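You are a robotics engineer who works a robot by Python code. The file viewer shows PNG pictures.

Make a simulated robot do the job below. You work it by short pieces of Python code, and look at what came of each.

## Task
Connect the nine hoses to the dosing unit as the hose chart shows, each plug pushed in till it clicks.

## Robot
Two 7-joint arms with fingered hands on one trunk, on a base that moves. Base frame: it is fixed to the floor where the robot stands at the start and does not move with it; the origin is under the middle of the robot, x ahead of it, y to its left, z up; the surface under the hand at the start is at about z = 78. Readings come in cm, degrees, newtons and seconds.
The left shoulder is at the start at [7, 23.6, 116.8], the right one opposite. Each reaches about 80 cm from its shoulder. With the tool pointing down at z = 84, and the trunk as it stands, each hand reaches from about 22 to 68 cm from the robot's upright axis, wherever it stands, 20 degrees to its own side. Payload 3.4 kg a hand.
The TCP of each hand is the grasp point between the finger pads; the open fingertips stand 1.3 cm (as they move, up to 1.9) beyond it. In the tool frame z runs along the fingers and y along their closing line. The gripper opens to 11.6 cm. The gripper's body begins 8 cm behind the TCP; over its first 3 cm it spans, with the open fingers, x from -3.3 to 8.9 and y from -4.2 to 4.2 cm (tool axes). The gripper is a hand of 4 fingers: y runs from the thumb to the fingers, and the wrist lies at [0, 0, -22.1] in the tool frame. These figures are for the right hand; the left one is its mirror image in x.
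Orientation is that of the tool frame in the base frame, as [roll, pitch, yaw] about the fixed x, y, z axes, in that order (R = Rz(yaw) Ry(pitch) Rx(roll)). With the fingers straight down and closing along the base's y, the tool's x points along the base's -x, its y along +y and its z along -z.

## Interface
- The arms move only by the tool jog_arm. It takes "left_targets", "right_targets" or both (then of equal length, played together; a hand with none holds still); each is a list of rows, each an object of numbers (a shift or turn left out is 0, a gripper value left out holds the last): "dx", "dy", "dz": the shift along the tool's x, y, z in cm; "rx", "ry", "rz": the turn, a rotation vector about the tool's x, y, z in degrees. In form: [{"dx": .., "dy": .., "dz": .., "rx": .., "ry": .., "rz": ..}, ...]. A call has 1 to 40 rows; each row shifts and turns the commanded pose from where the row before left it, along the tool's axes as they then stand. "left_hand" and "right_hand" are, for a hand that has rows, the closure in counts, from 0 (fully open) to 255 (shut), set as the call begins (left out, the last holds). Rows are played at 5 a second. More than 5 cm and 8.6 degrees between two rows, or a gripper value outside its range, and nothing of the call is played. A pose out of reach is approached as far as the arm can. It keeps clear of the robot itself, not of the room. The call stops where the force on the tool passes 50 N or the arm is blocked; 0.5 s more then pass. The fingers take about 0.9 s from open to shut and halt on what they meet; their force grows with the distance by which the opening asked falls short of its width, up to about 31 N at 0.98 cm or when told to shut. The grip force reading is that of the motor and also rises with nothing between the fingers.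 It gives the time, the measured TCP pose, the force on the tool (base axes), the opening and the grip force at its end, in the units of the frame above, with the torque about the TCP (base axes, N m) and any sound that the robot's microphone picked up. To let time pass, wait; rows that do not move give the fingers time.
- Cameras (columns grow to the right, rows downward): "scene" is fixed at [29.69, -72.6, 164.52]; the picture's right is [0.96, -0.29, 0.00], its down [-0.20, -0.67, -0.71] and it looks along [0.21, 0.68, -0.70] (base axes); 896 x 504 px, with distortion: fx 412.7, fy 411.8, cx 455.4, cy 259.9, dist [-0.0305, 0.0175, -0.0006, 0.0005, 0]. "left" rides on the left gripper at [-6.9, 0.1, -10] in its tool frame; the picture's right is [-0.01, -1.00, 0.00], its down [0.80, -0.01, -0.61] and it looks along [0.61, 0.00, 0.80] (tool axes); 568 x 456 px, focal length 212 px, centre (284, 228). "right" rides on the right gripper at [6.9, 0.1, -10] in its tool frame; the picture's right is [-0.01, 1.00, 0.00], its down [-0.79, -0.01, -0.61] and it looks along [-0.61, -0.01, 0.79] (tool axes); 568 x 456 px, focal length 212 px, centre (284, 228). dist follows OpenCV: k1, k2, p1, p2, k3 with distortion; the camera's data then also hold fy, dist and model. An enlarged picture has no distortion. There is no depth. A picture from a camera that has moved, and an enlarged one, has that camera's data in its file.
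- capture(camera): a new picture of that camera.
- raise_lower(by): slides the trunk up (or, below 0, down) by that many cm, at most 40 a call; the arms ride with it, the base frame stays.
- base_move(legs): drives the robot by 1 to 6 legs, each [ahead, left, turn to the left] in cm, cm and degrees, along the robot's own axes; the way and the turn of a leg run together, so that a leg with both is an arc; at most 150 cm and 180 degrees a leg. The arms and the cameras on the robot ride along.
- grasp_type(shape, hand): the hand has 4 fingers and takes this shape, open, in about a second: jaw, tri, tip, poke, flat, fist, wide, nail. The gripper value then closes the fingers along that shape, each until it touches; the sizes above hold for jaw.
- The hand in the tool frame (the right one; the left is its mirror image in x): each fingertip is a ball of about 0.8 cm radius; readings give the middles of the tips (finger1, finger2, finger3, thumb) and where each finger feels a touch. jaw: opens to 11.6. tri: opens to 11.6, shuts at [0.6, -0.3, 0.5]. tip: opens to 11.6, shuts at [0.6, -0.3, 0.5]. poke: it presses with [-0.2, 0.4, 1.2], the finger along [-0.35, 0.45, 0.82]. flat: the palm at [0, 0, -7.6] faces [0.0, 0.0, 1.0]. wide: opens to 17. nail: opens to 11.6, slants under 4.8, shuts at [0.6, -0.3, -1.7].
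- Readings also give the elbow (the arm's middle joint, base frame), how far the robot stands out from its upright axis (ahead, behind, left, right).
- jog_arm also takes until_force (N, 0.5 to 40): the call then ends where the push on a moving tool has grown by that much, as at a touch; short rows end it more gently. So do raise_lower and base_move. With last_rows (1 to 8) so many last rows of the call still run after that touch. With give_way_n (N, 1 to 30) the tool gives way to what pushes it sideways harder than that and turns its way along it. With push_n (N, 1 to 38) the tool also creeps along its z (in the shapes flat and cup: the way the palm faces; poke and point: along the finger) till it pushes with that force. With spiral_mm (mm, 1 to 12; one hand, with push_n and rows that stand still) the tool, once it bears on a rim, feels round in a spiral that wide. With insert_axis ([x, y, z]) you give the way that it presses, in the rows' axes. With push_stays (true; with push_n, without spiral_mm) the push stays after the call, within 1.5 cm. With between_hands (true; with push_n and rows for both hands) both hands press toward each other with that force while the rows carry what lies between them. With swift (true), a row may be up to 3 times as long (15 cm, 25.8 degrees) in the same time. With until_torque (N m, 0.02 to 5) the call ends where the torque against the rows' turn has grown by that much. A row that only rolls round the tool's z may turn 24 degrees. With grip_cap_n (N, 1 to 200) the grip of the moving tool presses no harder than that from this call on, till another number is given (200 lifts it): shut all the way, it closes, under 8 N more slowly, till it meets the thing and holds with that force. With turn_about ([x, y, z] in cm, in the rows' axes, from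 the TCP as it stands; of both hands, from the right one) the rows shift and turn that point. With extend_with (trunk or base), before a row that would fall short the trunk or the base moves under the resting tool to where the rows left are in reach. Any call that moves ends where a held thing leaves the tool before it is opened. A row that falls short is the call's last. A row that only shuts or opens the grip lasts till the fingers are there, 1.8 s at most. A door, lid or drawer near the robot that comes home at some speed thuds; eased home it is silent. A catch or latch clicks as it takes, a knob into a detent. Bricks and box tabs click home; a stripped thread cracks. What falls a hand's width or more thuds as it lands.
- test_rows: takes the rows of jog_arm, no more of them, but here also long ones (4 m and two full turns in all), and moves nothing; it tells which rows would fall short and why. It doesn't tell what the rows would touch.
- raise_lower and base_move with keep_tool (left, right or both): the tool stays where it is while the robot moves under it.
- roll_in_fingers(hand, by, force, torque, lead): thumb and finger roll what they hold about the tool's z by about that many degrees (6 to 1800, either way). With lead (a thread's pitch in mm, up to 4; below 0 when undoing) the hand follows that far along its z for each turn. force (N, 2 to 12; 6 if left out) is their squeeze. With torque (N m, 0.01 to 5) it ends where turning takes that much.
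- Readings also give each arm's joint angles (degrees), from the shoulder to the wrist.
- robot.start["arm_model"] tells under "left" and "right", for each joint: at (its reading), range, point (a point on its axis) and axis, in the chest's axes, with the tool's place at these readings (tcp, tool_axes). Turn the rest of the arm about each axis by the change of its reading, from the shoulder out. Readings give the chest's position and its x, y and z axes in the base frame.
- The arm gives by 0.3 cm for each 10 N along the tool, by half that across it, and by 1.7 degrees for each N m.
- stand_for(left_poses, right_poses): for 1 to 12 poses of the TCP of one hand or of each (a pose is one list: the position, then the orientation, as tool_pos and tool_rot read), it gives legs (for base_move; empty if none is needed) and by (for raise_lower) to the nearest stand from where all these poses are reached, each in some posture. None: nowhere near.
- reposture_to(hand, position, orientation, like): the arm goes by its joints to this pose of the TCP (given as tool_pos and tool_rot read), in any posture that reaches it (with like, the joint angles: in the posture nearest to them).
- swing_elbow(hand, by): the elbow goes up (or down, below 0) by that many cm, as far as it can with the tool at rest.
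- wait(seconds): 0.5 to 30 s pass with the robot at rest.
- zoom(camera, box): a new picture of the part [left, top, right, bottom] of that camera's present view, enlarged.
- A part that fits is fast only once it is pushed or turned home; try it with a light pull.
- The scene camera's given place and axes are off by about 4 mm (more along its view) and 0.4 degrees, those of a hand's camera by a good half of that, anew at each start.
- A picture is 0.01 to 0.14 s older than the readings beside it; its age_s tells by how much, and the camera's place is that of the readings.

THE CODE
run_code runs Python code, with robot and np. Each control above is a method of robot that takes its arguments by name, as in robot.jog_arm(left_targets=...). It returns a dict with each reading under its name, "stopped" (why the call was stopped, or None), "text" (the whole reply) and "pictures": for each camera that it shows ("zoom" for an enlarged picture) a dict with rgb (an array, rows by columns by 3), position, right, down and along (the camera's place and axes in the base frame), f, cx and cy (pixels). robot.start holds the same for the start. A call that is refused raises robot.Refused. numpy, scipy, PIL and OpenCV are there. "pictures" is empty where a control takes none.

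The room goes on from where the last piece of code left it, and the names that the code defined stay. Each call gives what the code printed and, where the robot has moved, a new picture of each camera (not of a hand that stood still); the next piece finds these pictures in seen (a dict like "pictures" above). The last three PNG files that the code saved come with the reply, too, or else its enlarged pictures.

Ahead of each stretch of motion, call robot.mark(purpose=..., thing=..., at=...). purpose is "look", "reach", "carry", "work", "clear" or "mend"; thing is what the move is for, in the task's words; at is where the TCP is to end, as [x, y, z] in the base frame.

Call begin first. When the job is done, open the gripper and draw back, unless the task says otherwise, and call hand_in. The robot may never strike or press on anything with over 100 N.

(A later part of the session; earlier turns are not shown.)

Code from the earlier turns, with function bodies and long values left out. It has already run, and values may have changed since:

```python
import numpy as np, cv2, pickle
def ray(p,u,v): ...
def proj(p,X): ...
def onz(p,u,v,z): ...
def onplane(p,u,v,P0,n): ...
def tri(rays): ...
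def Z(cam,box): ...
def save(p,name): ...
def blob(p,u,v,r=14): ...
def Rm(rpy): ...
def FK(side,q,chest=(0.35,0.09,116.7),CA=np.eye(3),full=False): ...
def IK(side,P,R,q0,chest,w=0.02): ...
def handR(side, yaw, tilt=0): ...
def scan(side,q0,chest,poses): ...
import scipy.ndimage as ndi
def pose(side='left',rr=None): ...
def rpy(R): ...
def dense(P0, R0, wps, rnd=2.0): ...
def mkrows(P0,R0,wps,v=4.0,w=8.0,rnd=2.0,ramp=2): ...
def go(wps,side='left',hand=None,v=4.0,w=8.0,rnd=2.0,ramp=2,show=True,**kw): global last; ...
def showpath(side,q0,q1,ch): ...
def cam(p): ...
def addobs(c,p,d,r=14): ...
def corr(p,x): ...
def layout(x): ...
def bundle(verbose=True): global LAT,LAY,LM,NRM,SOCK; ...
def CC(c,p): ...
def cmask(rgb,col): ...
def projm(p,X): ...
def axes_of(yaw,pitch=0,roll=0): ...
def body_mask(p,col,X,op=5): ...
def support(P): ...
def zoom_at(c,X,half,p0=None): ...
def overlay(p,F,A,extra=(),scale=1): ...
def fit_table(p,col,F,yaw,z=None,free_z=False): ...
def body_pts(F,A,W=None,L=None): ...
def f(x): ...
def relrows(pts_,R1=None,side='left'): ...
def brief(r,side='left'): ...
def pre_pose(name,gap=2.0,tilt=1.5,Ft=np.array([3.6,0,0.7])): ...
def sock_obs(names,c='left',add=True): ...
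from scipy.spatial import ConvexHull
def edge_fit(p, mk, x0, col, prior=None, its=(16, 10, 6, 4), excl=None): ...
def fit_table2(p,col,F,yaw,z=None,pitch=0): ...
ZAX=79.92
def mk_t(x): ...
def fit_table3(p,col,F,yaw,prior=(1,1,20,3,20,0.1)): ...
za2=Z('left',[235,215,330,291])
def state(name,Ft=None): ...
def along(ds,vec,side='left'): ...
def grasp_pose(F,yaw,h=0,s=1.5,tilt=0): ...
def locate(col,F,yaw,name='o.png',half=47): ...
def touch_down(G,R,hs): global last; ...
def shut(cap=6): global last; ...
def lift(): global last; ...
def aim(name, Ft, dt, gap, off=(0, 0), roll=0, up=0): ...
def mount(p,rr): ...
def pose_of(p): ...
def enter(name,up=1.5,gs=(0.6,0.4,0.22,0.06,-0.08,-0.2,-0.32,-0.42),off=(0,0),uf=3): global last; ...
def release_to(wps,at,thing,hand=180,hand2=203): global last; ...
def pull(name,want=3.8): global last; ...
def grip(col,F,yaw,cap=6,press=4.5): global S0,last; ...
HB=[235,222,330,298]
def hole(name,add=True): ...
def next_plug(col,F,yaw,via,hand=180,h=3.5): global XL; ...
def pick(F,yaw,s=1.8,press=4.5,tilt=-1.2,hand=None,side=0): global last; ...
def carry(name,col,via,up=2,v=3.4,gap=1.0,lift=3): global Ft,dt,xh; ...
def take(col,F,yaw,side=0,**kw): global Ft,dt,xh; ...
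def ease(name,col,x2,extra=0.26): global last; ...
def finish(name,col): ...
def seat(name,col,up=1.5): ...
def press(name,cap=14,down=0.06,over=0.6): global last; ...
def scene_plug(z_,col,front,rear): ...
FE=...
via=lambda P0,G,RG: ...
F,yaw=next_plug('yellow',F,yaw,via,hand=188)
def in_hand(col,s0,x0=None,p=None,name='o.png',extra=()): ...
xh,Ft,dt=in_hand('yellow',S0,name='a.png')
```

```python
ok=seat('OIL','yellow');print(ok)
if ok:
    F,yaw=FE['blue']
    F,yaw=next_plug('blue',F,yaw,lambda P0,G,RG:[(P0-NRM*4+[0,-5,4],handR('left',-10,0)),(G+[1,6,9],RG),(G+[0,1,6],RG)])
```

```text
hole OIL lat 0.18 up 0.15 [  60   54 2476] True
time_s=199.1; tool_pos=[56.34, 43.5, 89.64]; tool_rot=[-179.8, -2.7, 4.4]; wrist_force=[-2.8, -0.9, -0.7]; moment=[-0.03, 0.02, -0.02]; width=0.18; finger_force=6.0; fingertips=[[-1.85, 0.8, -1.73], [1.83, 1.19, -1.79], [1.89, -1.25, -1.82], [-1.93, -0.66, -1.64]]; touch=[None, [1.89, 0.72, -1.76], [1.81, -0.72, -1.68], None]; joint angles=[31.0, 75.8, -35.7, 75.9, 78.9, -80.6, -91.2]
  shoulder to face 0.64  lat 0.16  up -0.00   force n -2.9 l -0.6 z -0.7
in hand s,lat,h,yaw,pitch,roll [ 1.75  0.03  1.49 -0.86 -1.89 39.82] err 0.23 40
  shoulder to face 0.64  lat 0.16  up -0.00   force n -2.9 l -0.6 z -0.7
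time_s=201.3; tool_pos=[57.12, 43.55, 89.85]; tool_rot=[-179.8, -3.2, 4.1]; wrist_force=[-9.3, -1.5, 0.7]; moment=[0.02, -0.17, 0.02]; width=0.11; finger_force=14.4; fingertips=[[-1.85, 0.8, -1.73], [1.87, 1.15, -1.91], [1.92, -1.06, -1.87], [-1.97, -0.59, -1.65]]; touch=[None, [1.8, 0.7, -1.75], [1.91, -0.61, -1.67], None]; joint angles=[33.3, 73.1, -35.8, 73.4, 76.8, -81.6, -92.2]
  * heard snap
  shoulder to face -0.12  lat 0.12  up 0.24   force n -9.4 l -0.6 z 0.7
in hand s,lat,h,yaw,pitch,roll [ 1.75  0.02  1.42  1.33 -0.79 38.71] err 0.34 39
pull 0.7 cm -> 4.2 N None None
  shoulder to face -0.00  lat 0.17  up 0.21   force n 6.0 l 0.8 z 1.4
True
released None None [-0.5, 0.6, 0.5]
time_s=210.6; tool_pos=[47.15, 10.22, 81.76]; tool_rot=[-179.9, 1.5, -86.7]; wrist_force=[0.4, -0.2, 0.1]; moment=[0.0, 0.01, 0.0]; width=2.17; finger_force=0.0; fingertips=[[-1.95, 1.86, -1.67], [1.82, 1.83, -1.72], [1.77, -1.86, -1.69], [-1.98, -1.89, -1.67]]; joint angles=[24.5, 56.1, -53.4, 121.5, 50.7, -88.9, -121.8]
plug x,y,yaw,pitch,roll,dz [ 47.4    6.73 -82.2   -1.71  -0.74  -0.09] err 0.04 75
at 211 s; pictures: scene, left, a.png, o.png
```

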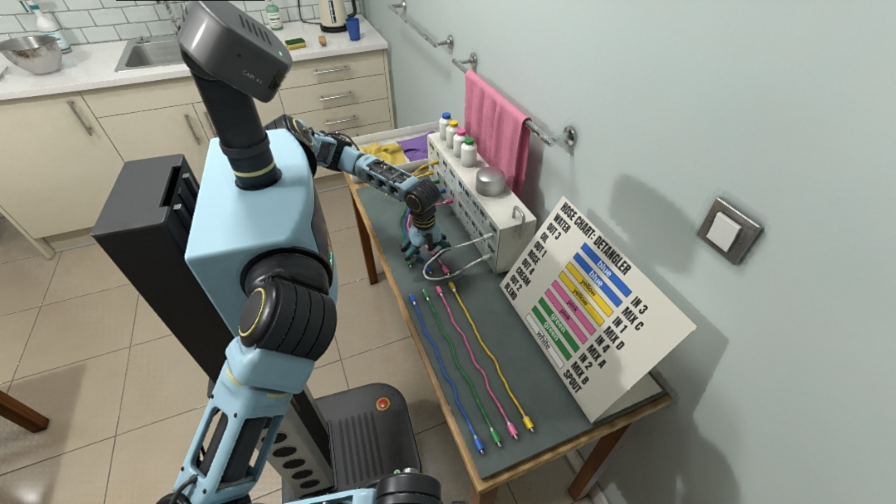

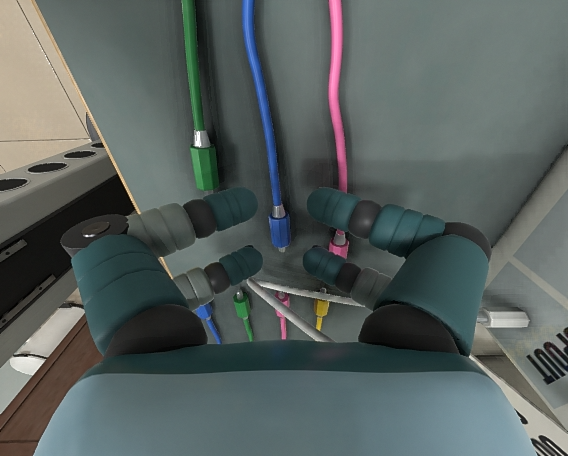

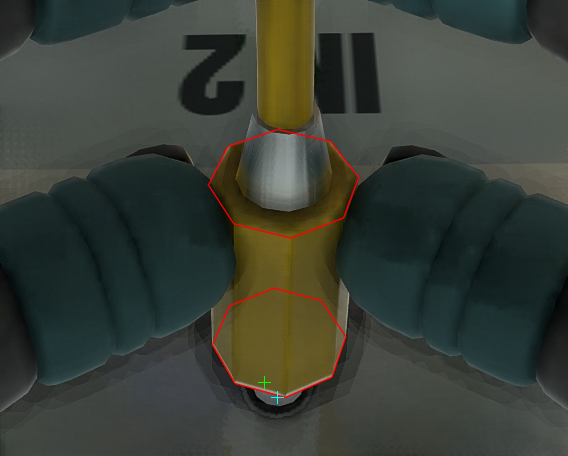

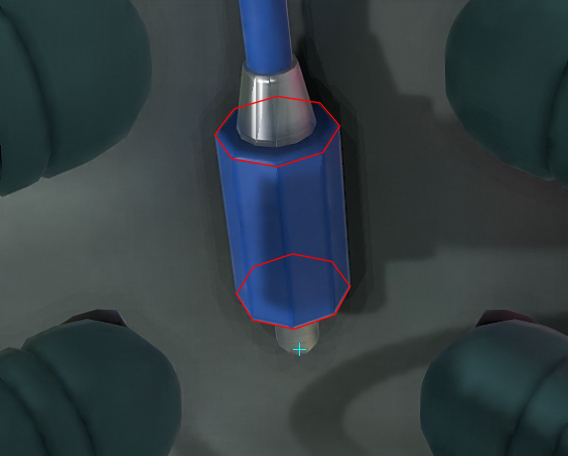

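```python
if take('blue',F,yaw,side=0.12):
    carry('WATER','blue',lambda Pp,Rp:[((48,18,89),handR('left',-62,0)),((51,34,93.5),handR('left',-15,0)),(Pp-NRM*1.5+[0,-0.3,3.2],Rp),(Pp-NRM*1.0+[0,0,0.3],Rp)],lift=4)
```

```text
down [47.0, 10.34, 78.36] [-180.0, 1.1, -82.4] [0.4, 1.9, 4.7] [None, [2.34, 1.73, -0.85], [2.35, -1.69, -0.85], None]
on mat [ 47.4    6.63 -82.11  -1.76  -0.17  -0.02] 0.08 s 1.63 lat 0.06
shut [46.97, 10.3, 78.32] 6.0 [[-1.83, 0.93, -1.67], [1.93, 1.32, -1.8], [1.82, -1.27, -1.74], [-1.85, -0.6, -1.65]] [[-1.63, 0.43, -1.23], [1.73, 0.68, -1.72], [1.92, -0.69, -1.74], [-1.52, -0.11, -1.13]]
in hand s,lat,h,yaw,pitch,roll [ 1.63  0.05  1.59  1.85  0.33 -3.45] err 0.12 42
time_s=219.2; tool_pos=[54.39, 49.31, 89.76]; tool_rot=[-179.8, -1.5, 3.8]; wrist_force=[0.1, -0.4, -0.3]; moment=[-0.01, -0.03, 0.02]; width=0.15; finger_force=5.9; fingertips=[[-1.83, 0.93, -1.67], [1.88, 1.1, -1.77], [1.82, -1.27, -1.74], [-1.85, -0.6, -1.65]]; touch=[None, [1.77, 0.72, -1.63], [1.82, -0.7, -1.68], None]; joint angles=[30.1, 74.2, -30.7, 64.0, 77.8, -82.8, -103.5]
in hand s,lat,h,yaw,pitch,roll [  1.63   0.06   1.45   1.17  -4.2  -11.14] err 0.35 33
  shoulder to face 2.12  lat 0.10  up -0.14   force n 0.1 l -0.4 z -0.3
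at 219 s; pictures: scene, left, a.png, o.png
```

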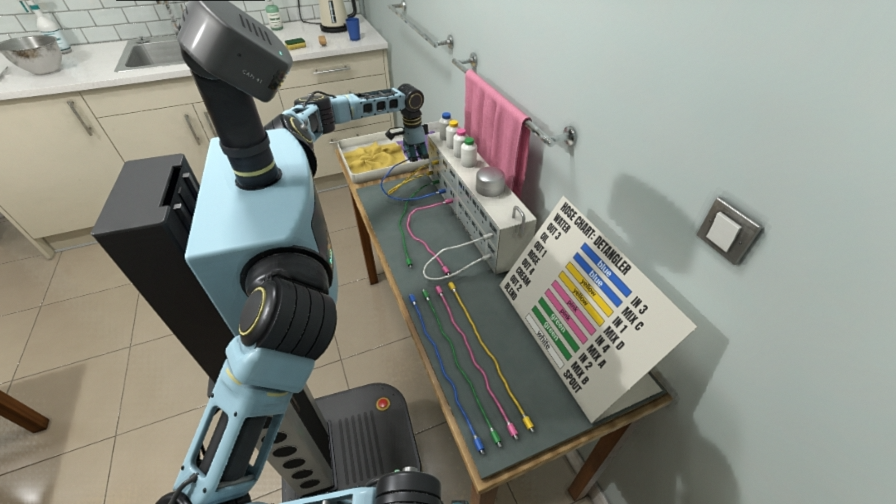

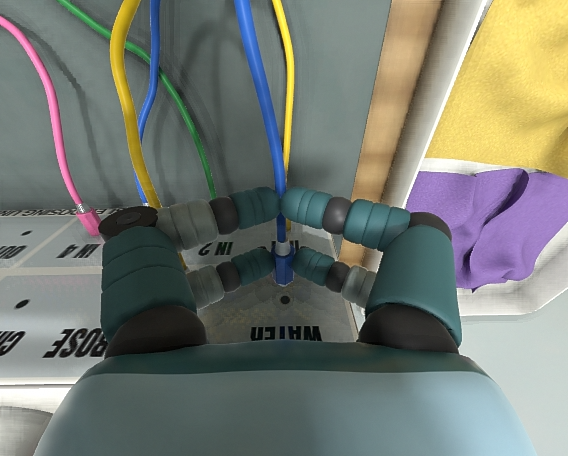

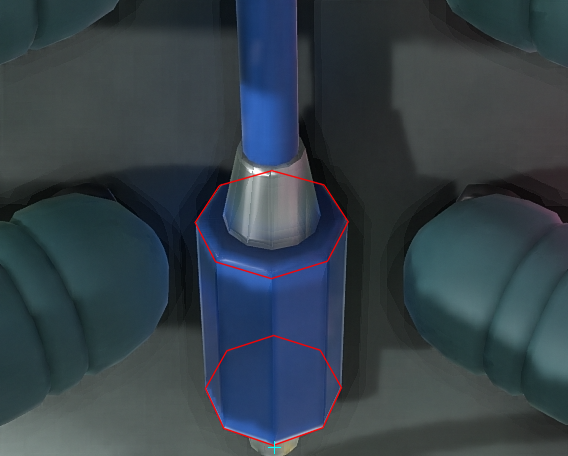

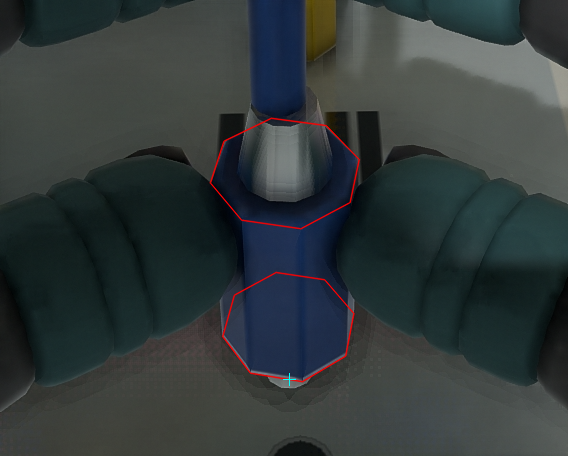

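```python
off=hole('WATER')
d=enter('WATER',up=1.0,off=(off[0]+0.02,off[1]+0.02),gs=(0.6,0.38,0.18,0.02,-0.12,-0.26,-0.4))
x2,Ft2,dt2=in_hand('blue',S0,xh,extra=[(SOCK['WATER'],(0,255,0))],name='a.png')
```

```text
hole WATER lat 0.10 up -0.04 [  61   51 2412] True
time_s=223.6; stopped=stopped in row 7 (left hand): the force on the tool changed by as much as was asked; the commanded pose now lies on the row's line, as far along as the tool got; tool_pos=[55.87, 49.38, 89.54]; tool_rot=[179.7, -5.3, 4.3]; wrist_force=[-3.2, 0.5, 0.2]; moment=[0.02, -0.04, 0.02]; width=0.04; finger_force=5.5; fingertips=[[-1.9, 0.83, -1.69], [1.94, 1.02, -1.9], [1.91, -0.96, -1.91], [-1.85, -0.6, -1.65]]; touch=[None, [1.44, 0.71, -1.0], [1.5, -0.55, -1.08], None]; joint angles=[30.2, 73.2, -29.8, 63.0, 77.9, -79.6, -103.8]
  shoulder to face 0.74  lat 0.07  up -0.14   force n -3.1 l 0.8 z 0.2
in hand s,lat,h,yaw,pitch,roll [  1.63  -0.12   1.28 -15.91   3.45 -71.98] err 0.19 10
at 224 s; pictures: scene, left, a.png
```

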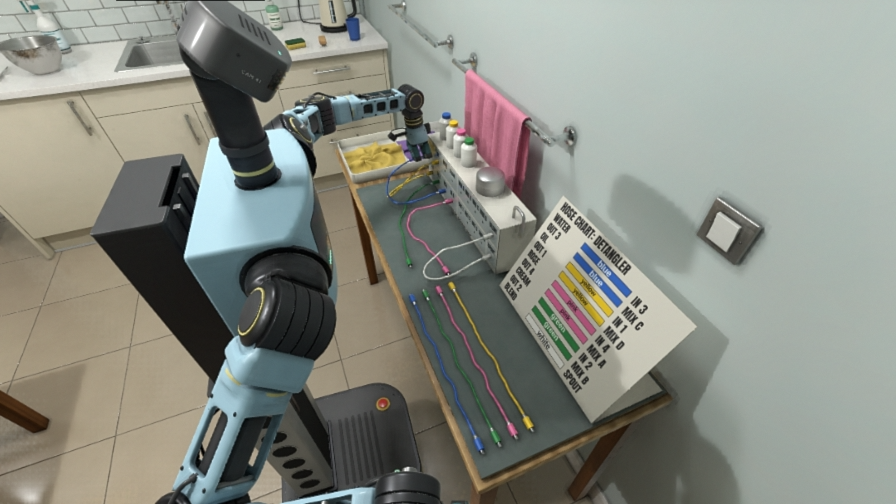

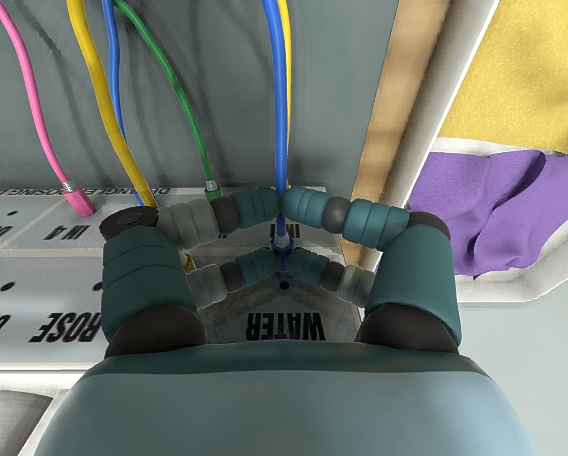

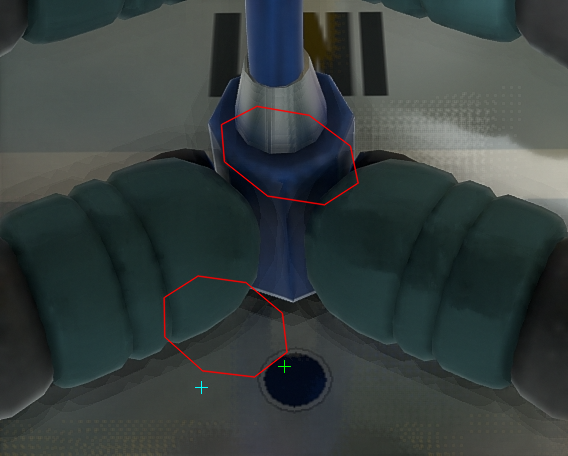

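```python
P0,R0=pose();T=np.array([38.5,45.5,81.6]);Rl=handR('left',82,0)
robot.mark(purpose='mend',thing='blue hose plug',at=T.tolist())
go([(P0-NRM*3+[0,0,0.8],R0),((45,49,92),handR('left',30,0)),(T+[-1,0.5,7],Rl),(T,Rl)],v=3.2,rnd=2.5)
zsc=Z('scene',[345,150,465,250]);za=Z('left',[215,190,350,298])
```

```text
time_s=227.0; tool_pos=[38.62, 45.58, 81.61]; tool_rot=[-180.0, 0.1, 82.0]; wrist_force=[0.2, 0.1, 0.4]; moment=[0.0, 0.04, -0.02]; width=0.04; finger_force=2.9; fingertips=[[-1.9, 0.83, -1.69], [1.88, 0.88, -1.9], [1.88, -0.91, -2.01], [-1.85, -0.6, -1.65]]; touch=[None, [1.4, 0.47, -1.1], None, None]; joint angles=[0.4, 106.9, -54.9, 95.8, 110.9, -36.6, -21.6]
at 227 s; pictures: scene, left, 314_zoom.png, 315_zoom.png
```

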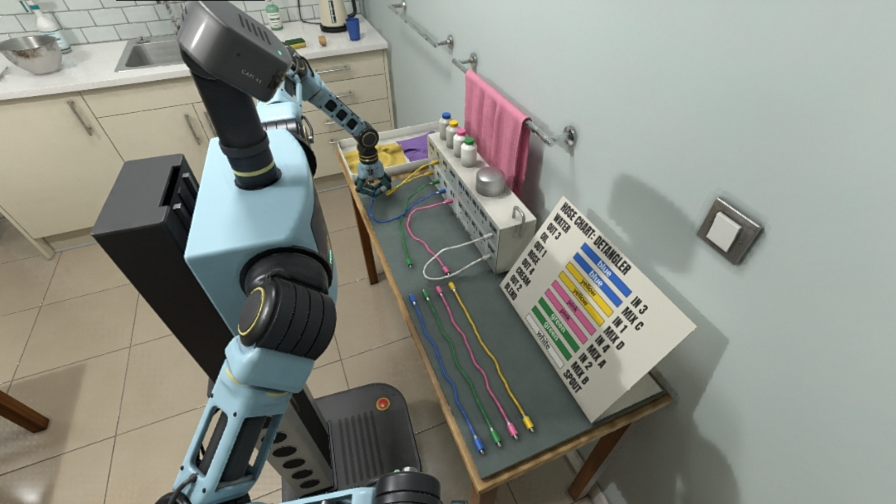

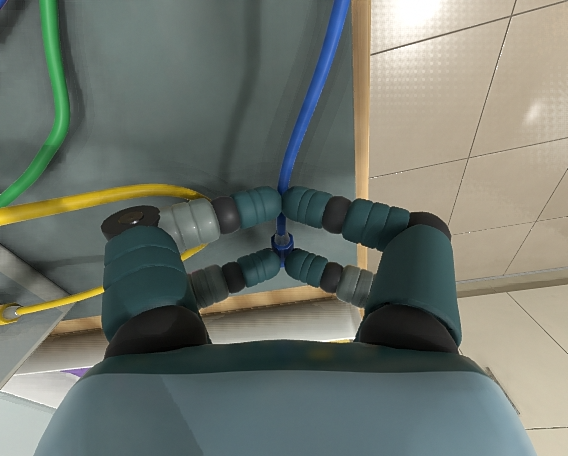

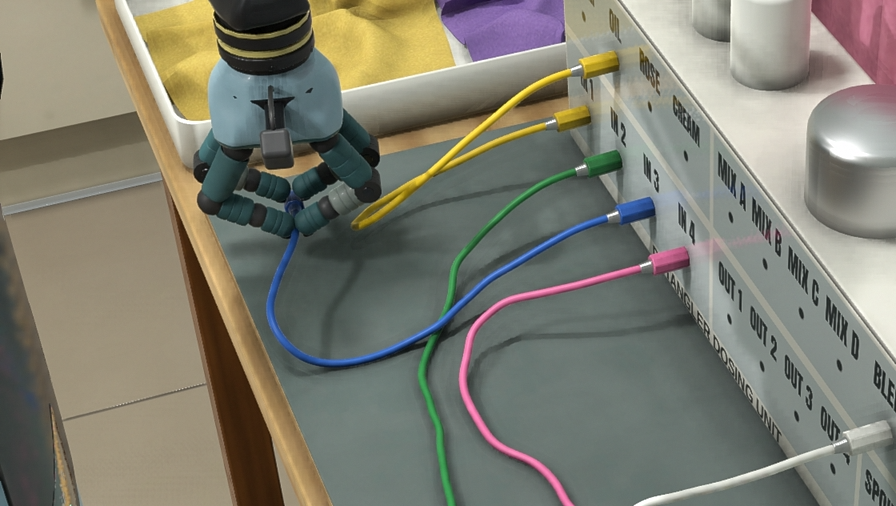

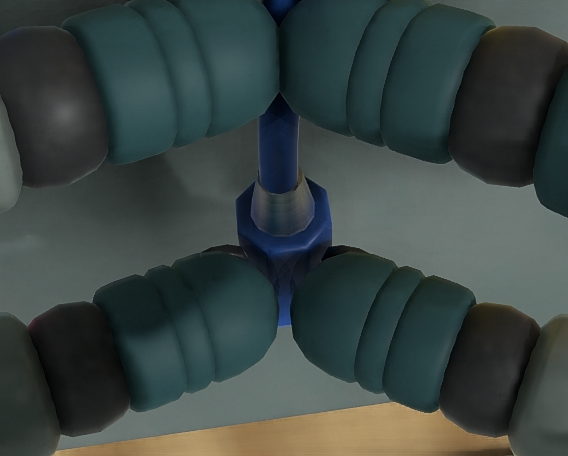

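```python
P0,R0=pose()
last=robot.jog_arm(left_targets=relrows([P0-[0,0,h] for h in(0.6,1.2,1.7,2.1,2.4,2.6)],R0),until_force=4);brief(last)
last=robot.jog_arm(left_targets=[{'dz':0}]*5,left_hand=205);brief(last)
za=Z('left',[215,190,350,298]);zsc=Z('scene',[345,150,465,250])
```

```text
time_s=229.3; tool_pos=[38.51, 45.4, 78.97]; tool_rot=[180.0, 0.0, 82.1]; wrist_force=[-0.5, -0.8, 1.2]; moment=[0.06, 0.0, -0.01]; width=0.04; finger_force=5.2; fingertips=[[-1.9, 0.83, -1.69], [1.88, 1.02, -1.85], [1.88, -1.05, -1.87], [-1.91, -0.61, -1.66]]; touch=[None, [1.55, 0.62, -1.26], [2.02, -0.56, -1.25], None]; joint angles=[-1.0, 101.9, -53.8, 92.5, 107.0, -36.1, -20.0]
time_s=231.1; tool_pos=[38.62, 45.47, 78.97]; tool_rot=[180.0, 0.1, 82.1]; wrist_force=[-1.6, 0.4, 0.5]; mean force=[-0.32, -0.25, 0.63]; moment=[0.0, -0.01, -0.02]; width=2.27; finger_force=0.1; fingertips=[[-1.91, 2.06, -1.69], [1.91, 1.89, -1.68], [1.92, -1.91, -1.72], [-1.87, -1.88, -1.67]]; joint angles=[-1.0, 101.7, -53.7, 92.2, 107.1, -36.2, -20.2]
at 231 s; pictures: scene, left, 319_zoom.png, 320_zoom.png
```

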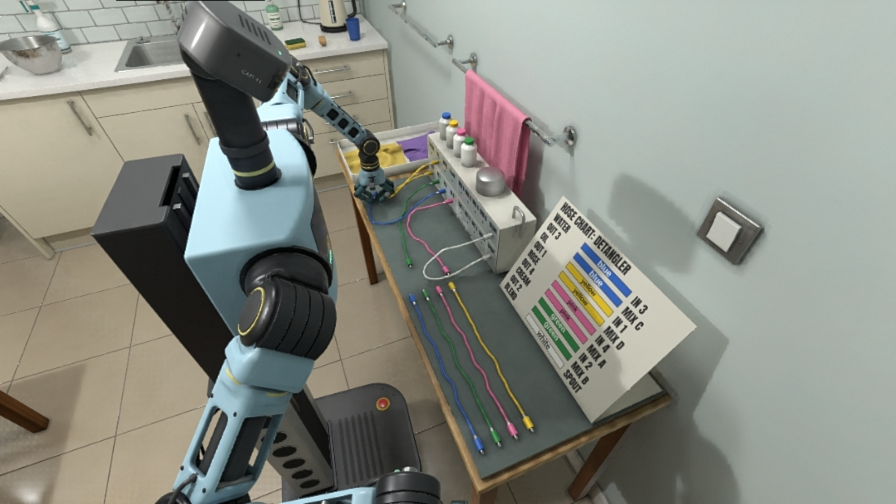

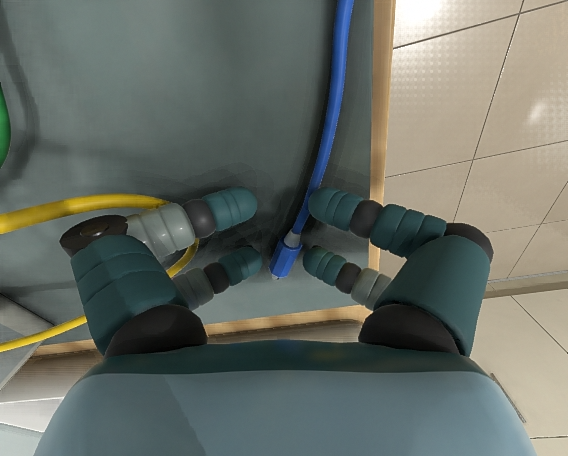

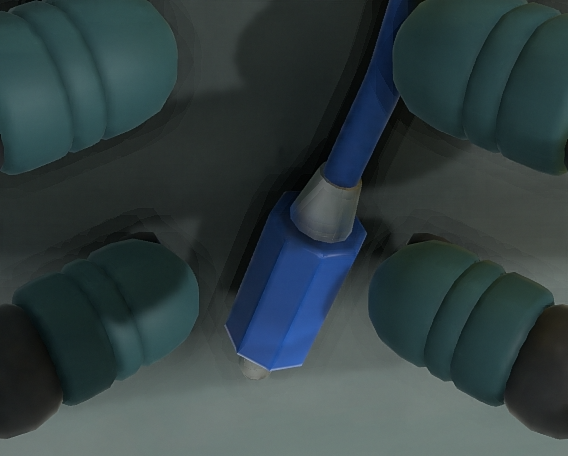

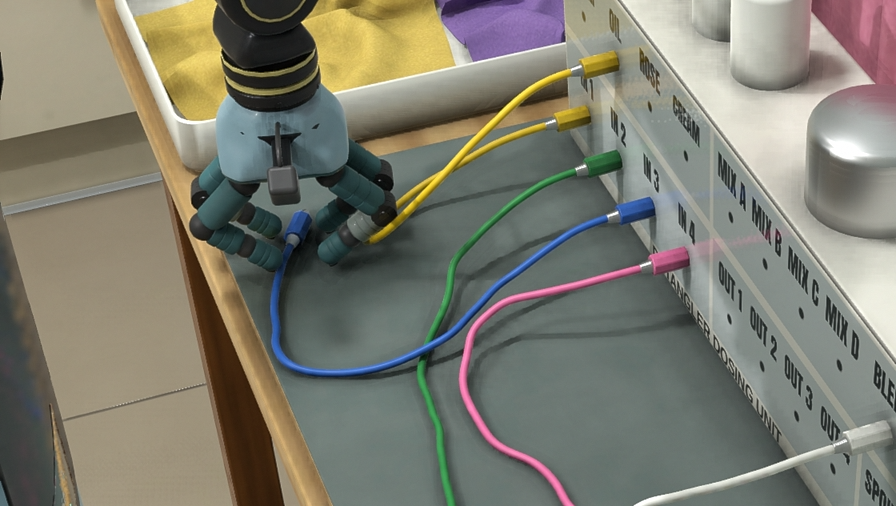

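```python
import time
_lab={}
def edge_fit(p,mk,x0,col,prior=None,its=(16,10,6,4),excl=None):
    key=(id(p['rgb']),col)
    if key not in _lab:
        lab=cv2.GaussianBlur(cv2.cvtColor(p['rgb'],cv2.COLOR_RGB2LAB).astype(np.float32),(0,0),1.0)
        _lab.clear();_lab[key]=(p['rgb'],lab[...,0] if col=='white' else np.hypot(lab[...,1]-128,lab[...,2]-128)+0.3*lab[...,0])
    V=_lab[key][1];x0=np.array(x0,float);x=x0.copy();pr=np.array(prior,float) if prior is not None else np.full(len(x),1e3)
    U=lambda y: projm(p,body_pts(*mk(y)))
    for rad in its:
        uv=U(x);hv=ConvexHull(uv).vertices;cen=uv.mean(0);M=[]
        for a,b in zip(hv,np.roll(hv,-1)):
            e=uv[b]-uv[a];L=np.hypot(*e)
            if L<6: continue
            nn=np.array([e[1],-e[0]])/L
            if nn@(uv[a]-cen)<0: nn=-nn
            for t in np.linspace(0.12,0.88,max(int(L/7),2)):
                q=uv[a]+t*e
                if excl is None or not excl(q): M.append((a,b,t,nn[0],nn[1],q[0],q[1]))
        M=np.array(M);ss=np.arange(-rad-2,rad+2.1,0.5)
        pp=M[:,None,5:7]+ss[None,:,None]*M[:,None,3:5]
        val=ndi.map_coordinates(V,[pp[...,1],pp[...,0]],order=1,mode='nearest');g=val[:,:-4]-val[:,4:]
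        i=g.argmax(1);k=g.max(1)>5;M=M[k];Q=pp[k,i[k]+2]
        ia,ib,tt,N=M[:,0].astype(int),M[:,1].astype(int),M[:,2:3],M[:,3:5]
        res=lambda u: ((u[ia]*(1-tt)+u[ib]*tt-Q)*N).sum(1)
        r0=res(uv);J=np.stack([(res(U(x+np.eye(len(x))[j]*1e-3))-r0)/1e-3 for j in range(len(x))],1)
        dx=np.zeros(len(x));c=max(rad/4,1.0)
        for _ in range(12):
            w=1/(1+((r0+J@dx)/c)**2)
            dx=-np.linalg.solve(J.T@(J*w[:,None])+np.diag(1/pr**2),J.T@(w*r0)+(x-x0)/pr**2)
        x=x+dx
    return x,float(np.median(np.abs(r0+J@dx))),len(M)
t=time.time();pl=CC('left',seen['left']);F0=onz(pl,279,272,ZAX);F,yaw,XL=locate('blue',F0,60);print(time.time()-t)
t=time.time();z_=Z('left',HB);print(time.time()-t)
t=time.time();in_hand('white',1.4,p=za2,name=None);print(time.time()-t)
```

```text
plug x,y,yaw,pitch,roll,dz [39.19 48.74 65.1  -1.45 -1.58 -0.09] err 0.11 86
2.3643746376037598
1.4307928085327148
in hand s,lat,h,yaw,pitch,roll [ 1.4   0.02  1.68  0.71 -8.02  1.89] err 0.1 37
0.362804651260376
at 231 s; pictures: o.png
```

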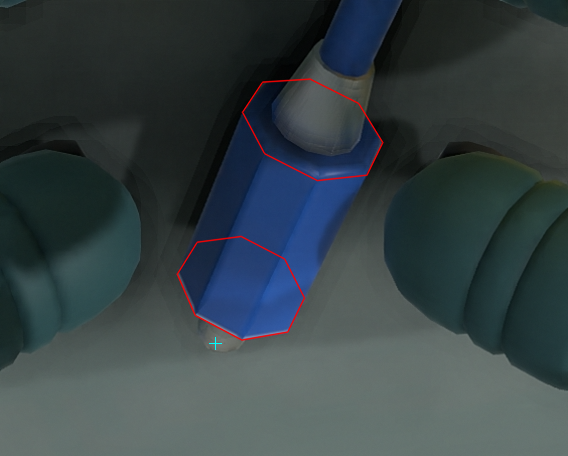

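```python
def mat_fit(col,F,yaw):
    global S0,XL
    z_=Z('left',HB);P0,R0=pose_of(z_);p=CC('left',z_);best=None
    for dy in (0,-5,5):
        x,e,n=edge_fit(p,mk_t,[F[0],F[1],yaw+dy,XL[3],XL[4],XL[5]],col,prior=(0.5,0.5,10,3,20,0.05),its=(30,16,8,5,4))
        if best is None or (e+0.1)/n<(best[1]+0.1)/best[2]: best=(x,e,n)
    x,e,n=best;save(overlay(p,*mk_t(x)),'a.png');Fm,A=mk_t(x)
    S0=(Fm-P0)@R0[:,0]-1.9;print('on mat',x,round(e,2),'s',round(S0,2),'lat',round((Fm-P0)@R0[:,1],2),'rel yaw',round(np.degrees(np.arcsin(-A[:,0]@R0[:,1])),1))
    return x
robot.mark(purpose='mend',thing='blue hose plug',at=grasp_pose(F,yaw)[0].tolist())
print(pick(F,yaw-1,tilt=-2.2))
x=mat_fit('blue',F,yaw)
```

```text
down [37.58, 45.44, 78.44] [-180.0, 1.7, 64.0] [-0.5, -0.1, 3.4] [None, [2.28, 1.66, -0.94], [2.32, -1.67, -0.89], None]
True
on mat [39.18 48.9  63.51 -1.51 -5.06 -0.08] 0.06 s 1.77 lat -0.02 rel yaw -0.5
at 233 s; pictures: scene, left, a.png
```

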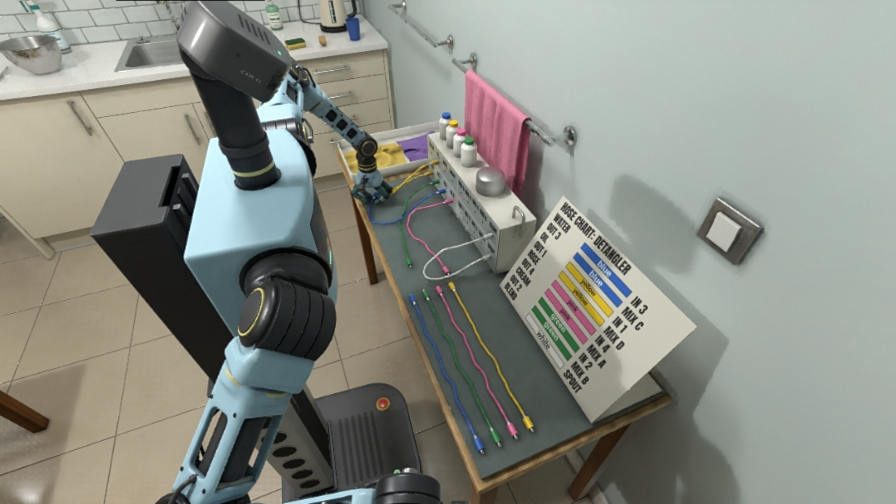

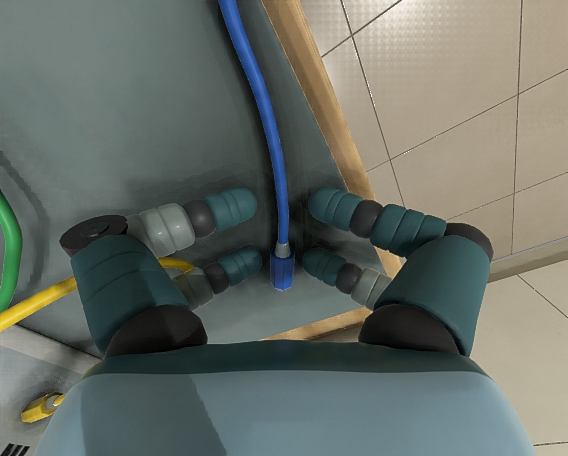

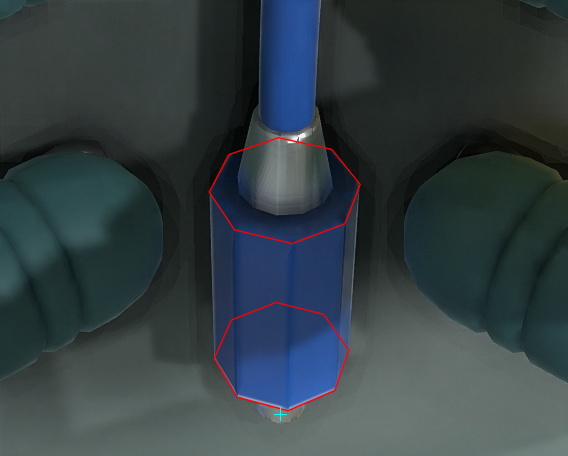

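```python
def shut2(col,cap=6,press=7):
    global last,xh,Ft,dt
    last=robot.jog_arm(left_targets=[{'dz':0}]*6,left_hand=255,grip_cap_n=cap,push_n=press)
    print('shut',last['left_tool_pos'],last['left_wrist_force'],last['left_finger_force'],last['left_fingertips'],last.get('left_touch'))
    xh,Ft,dt=in_hand(col,S0,name='a.png');t=last.get('left_touch')
    return xh[2]>1.5 and t is not None and t[1] is not None and t[2] is not None
def carry(name,col,via,up=1.5,v=3.8,gap=0.9,lift=3):
    global xh,Ft,dt,OFF
    Pp,Rp=aim(name,Ft,dt,gap,up=up);P0,R0=pose();dz=np.array([0,0,0.05+0.03*max(last['left_wrist_force'][2],0)])
    robot.mark(purpose='carry',thing=f'{col} hose plug to {name}',at=Pp.tolist())
    go([(np.array(p)+dz,r_) for p,r_ in [(P0+[0,0,lift],R0)]+via(Pp,Rp)+[(Pp,Rp)]],v=v,rnd=2.0)
    xh,Ft,dt=in_hand(col,S0,xh,extra=[(SOCK[name],(0,255,0))]);state(name);OFF=hole(name)
if shut2('blue'):
    carry('WATER','blue',lambda Pp,Rp:[((42,49,91.5),handR('left',30,0)),(Pp-NRM*2.5+[0,0,1.0],Rp)],lift=6)
```

```text
shut [37.37, 45.59, 78.35] [-1.3, 2.0, 7.6] 6.1 [[-1.93, 0.78, -1.66], [1.95, 1.31, -1.83], [1.84, -1.26, -1.81], [-1.89, -0.69, -1.74]] [None, [1.86, 0.77, -1.54], [2.03, -0.8, -1.48], [-1.45, -0.32, -0.87]]
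in hand s,lat,h,yaw,pitch,roll [ 1.77  0.05  1.56  1.28  1.7  39.4 ] err 0.14 44
time_s=239.0; tool_pos=[54.74, 49.06, 89.43]; tool_rot=[179.7, 0.6, 4.3]; wrist_force=[-0.1, 0.1, -0.1]; moment=[0.0, 0.02, 0.0]; width=0.15; finger_force=5.9; fingertips=[[-1.93, 0.78, -1.66], [1.95, 1.31, -1.83], [1.93, -1.2, -1.83], [-1.89, -0.69, -1.74]]; touch=[None, [1.78, 0.7, -1.7], [1.92, -0.66, -1.76], None]; joint angles=[31.9, 69.3, -26.5, 60.2, 71.6, -88.0, -104.8]
in hand s,lat,h,yaw,pitch,roll [ 1.77  0.02  1.45  2.38  1.87 38.52] err 0.23 33
  shoulder to face 1.61  lat -0.14  up -0.42   force n -0.1 l 0.1 z -0.1
hole WATER lat 0.14 up 0.24 [  61   52 2460] True
at 239 s; pictures: scene, left, a.png, o.png
```

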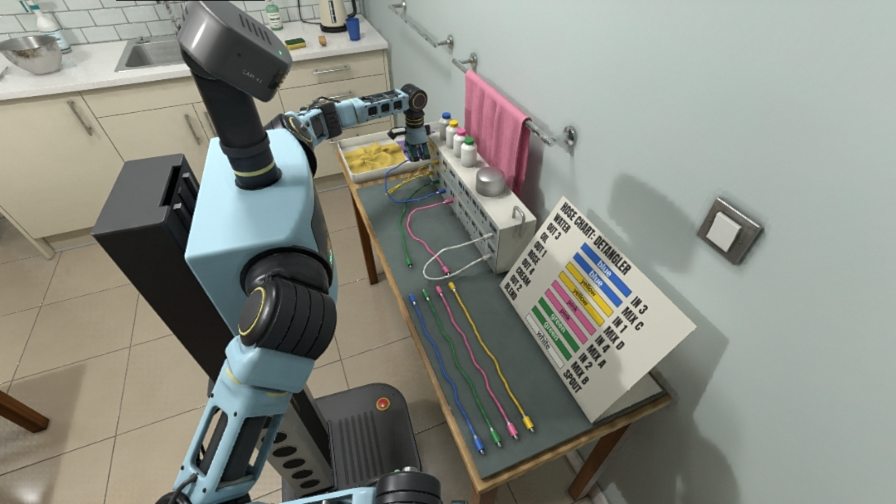

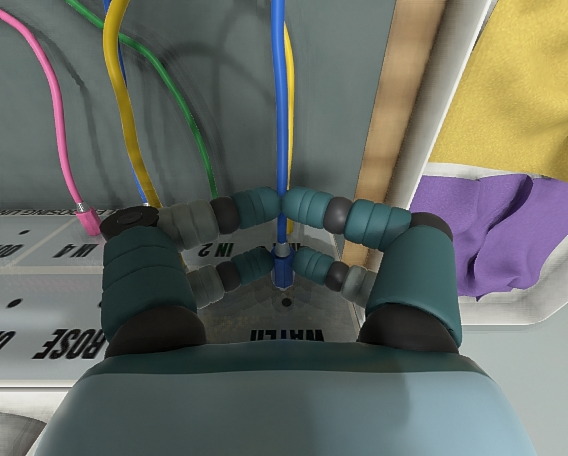

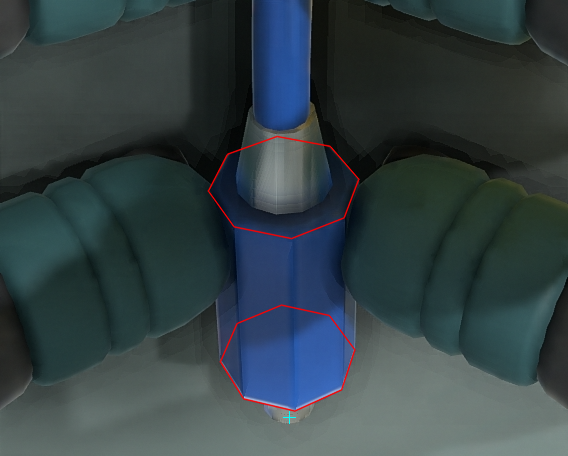

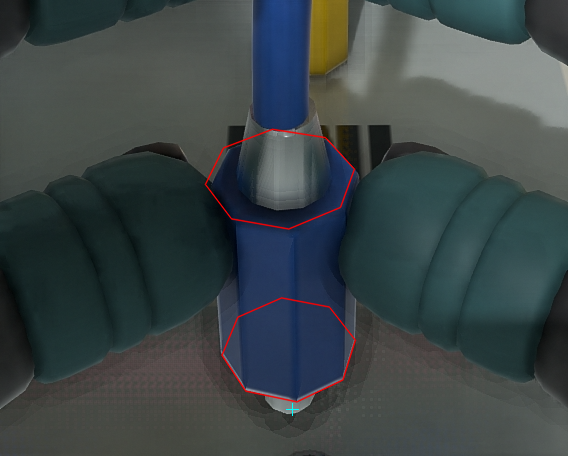

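```python
def finish(name,col):
    h=press(name)
    if not h:
        print('NO SNAP');in_hand(col,S0,xh,extra=[(SOCK[name],(0,255,0))]);return False
    fm,d=pull(name,want=3.8)
    in_hand(col,S0,xh,extra=[(SOCK[name],(0,255,0))])
    return fm>2 and d<0.35
def seat(name,col,up=1.5,creep=0.0):
    off=(0.8*OFF[0]+0.04,0.55*OFF[1]+0.06+creep)
    d=enter(name,up=up,off=off,gs=(0.5,0.3,0.12,-0.04,-0.19,-0.32,-0.44))
    t=last.get('left_touch')
    held=t is not None and t[1] is not None and t[2] is not None and (t[1][2]+t[2][2])/2<-1.52
    if held and d<0.74: return finish(name,col)
    print('CHECK entry');globals()['x2']=in_hand(col,S0,xh,extra=[(SOCK[name],(0,255,0))],name='a.png')[0];return False
ok=seat('WATER','blue',up=2.5,creep=0.04);print(ok)
```

```text
time_s=241.0; tool_pos=[55.74, 49.59, 90.11]; tool_rot=[-179.8, -0.8, 3.1]; wrist_force=[-1.1, -0.2, -1.4]; moment=[0.0, 0.02, -0.04]; width=0.15; finger_force=5.4; fingertips=[[-1.93, 0.78, -1.66], [1.95, 1.31, -1.83], [1.93, -1.2, -1.83], [-1.89, -0.69, -1.74]]; touch=[None, [1.86, 0.68, -1.73], [1.91, -0.57, -1.65], None]; joint angles=[34.8, 67.9, -27.0, 57.9, 69.7, -87.8, -107.1]
  shoulder to face 0.60  lat 0.20  up 0.35   force n -1.1 l -0.1 z -1.4
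  shoulder to face 0.60  lat 0.20  up 0.35   force n -1.1 l -0.1 z -1.4
time_s=242.9; tool_pos=[56.29, 49.9, 90.15]; tool_rot=[-179.7, -0.8, 3.0]; wrist_force=[-12.8, -4.2, -0.2]; moment=[0.07, -0.2, -0.07]; width=0.08; finger_force=13.6; fingertips=[[-1.87, 0.76, -1.69], [1.97, 1.21, -1.78], [1.86, -1.1, -1.79], [-1.92, -0.57, -1.71]]; touch=[None, [1.89, 0.77, -1.59], [1.86, -0.59, -1.77], None]; joint angles=[38.5, 65.6, -28.0, 54.3, 67.2, -88.5, -108.8]
  shoulder to face 0.02  lat 0.45  up 0.39   force n -13.1 l -3.0 z -0.2
NO SNAP
in hand s,lat,h,yaw,pitch,roll [ 1.77 -0.04  1.23 -1.19 -2.11 40.87] err 0.34 39
False
at 243 s; pictures: scene, left, o.png
```

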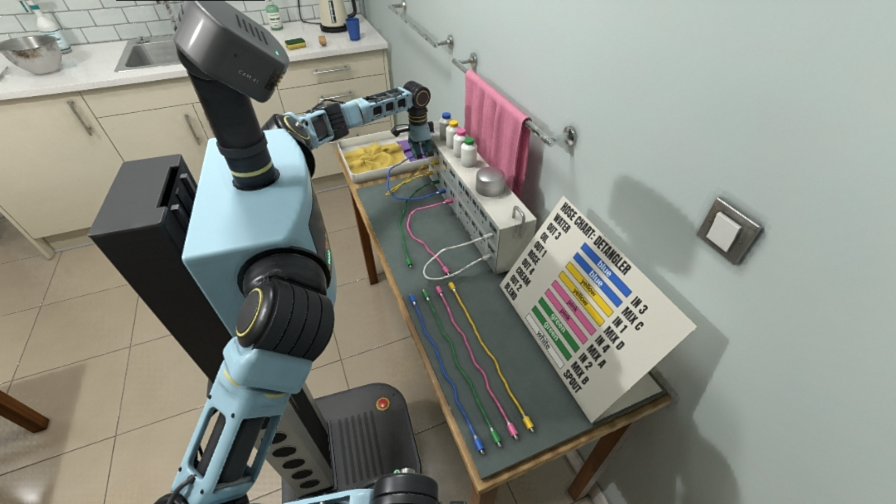

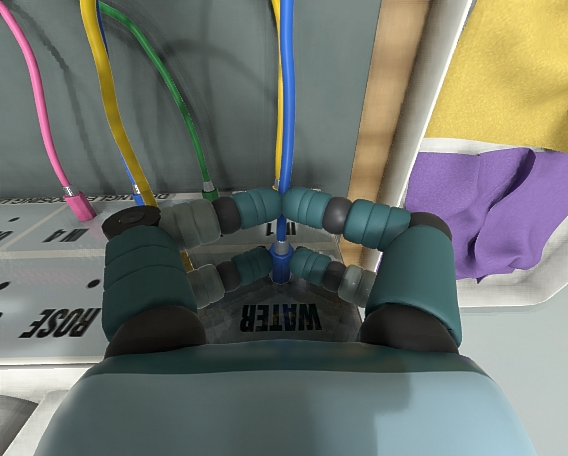

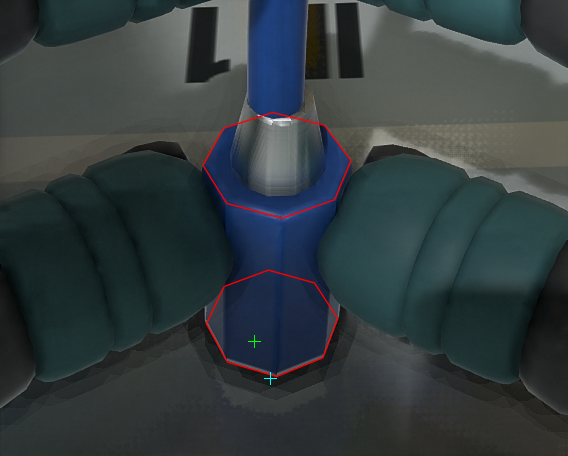

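```python
v=-LAT*0.22+np.array([0,0,-0.25])+NRM*0.3
last=robot.jog_arm(left_targets=along([0.35,0.35,0.3],v));brief(last);state('WATER')
x2=in_hand('blue',S0,xh,extra=[(SOCK['WATER'],(0,255,0))])[0]
```

```text
time_s=243.7; tool_pos=[56.64, 49.81, 90.02]; tool_rot=[-179.6, -1.0, 3.1]; wrist_force=[-12.5, -2.6, 1.3]; moment=[0.05, -0.28, 0.0]; width=0.09; finger_force=14.4; fingertips=[[-1.87, 0.76, -1.69], [1.97, 1.21, -1.78], [1.86, -1.1, -1.79], [-1.92, -0.57, -1.71]]; touch=[None, [1.83, 0.63, -1.62], [1.86, -0.6, -1.7], None]; joint angles=[39.6, 64.6, -28.4, 53.3, 66.3, -88.3, -108.9]
  * heard snap
  shoulder to face -0.31  lat 0.33  up 0.27   force n -12.7 l -1.4 z 1.3
in hand s,lat,h,yaw,pitch,roll [ 1.77 -0.03  1.21  1.14  1.08 42.6 ] err 0.36 34
at 244 s; pictures: scene, left, o.png
```

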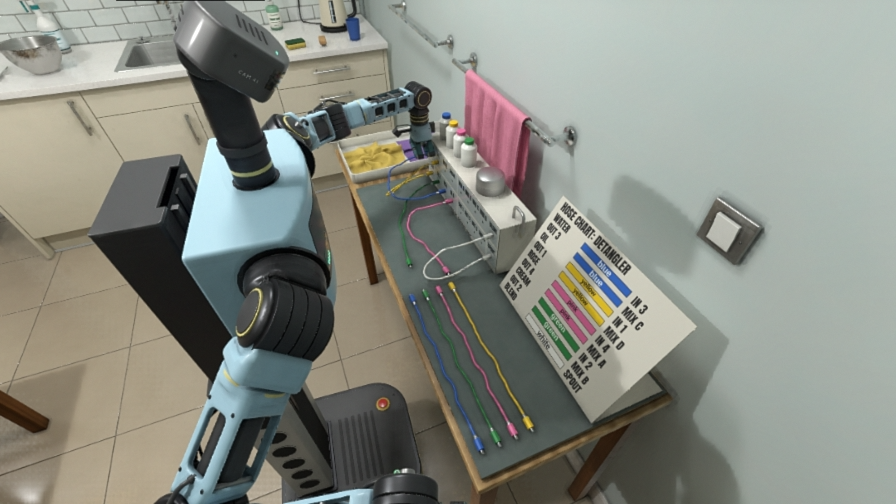

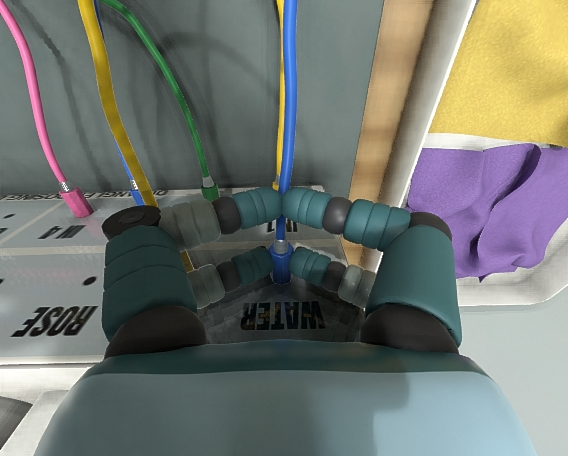

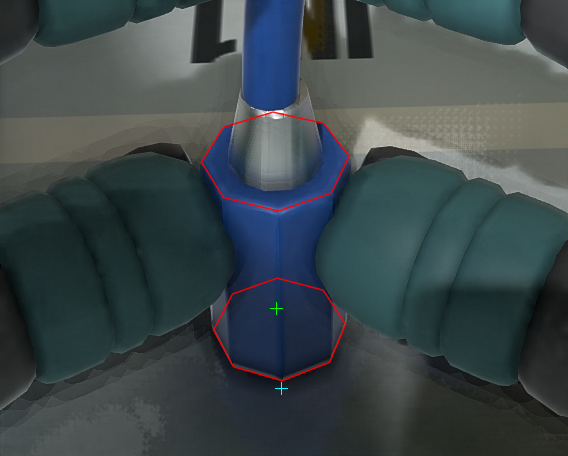

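```python
fm,d=pull('WATER')
if fm>2 and d<0.3:
    F,yaw=FE['pink']
    F,yaw=next_plug('pink',F,yaw,lambda P0,G,RG:[(P0-NRM*3+[0,-4,5.2],handR('left',-5,0)),((52,28,93),handR('left',-50,0)),(G+[0,6,8],RG),(G+[0,2,5],RG)])
```

```text
pull 0.86 cm -> 2.9 N None None
  shoulder to face -0.15  lat 0.07  up 0.10   force n 3.9 l 2.3 z 2.9
released None None [-0.4, 0.2, 0.3]
time_s=251.7; tool_pos=[51.34, 8.22, 82.29]; tool_rot=[180.0, 1.2, -82.2]; wrist_force=[0.4, -0.5, 0.1]; moment=[-0.01, 0.0, 0.01]; width=2.17; finger_force=0.1; fingertips=[[-1.88, 1.95, -1.78], [1.89, 1.9, -1.7], [1.87, -1.88, -1.69], [-1.97, -1.89, -1.68]]; joint angles=[27.0, 45.7, -49.4, 112.3, 49.0, -94.5, -122.4]
plug x,y,yaw,pitch,roll,dz [ 52.22   4.59 -80.64  -1.55   2.56  -0.01] err 0.04 73
at 252 s; pictures: scene, left, o.png
```

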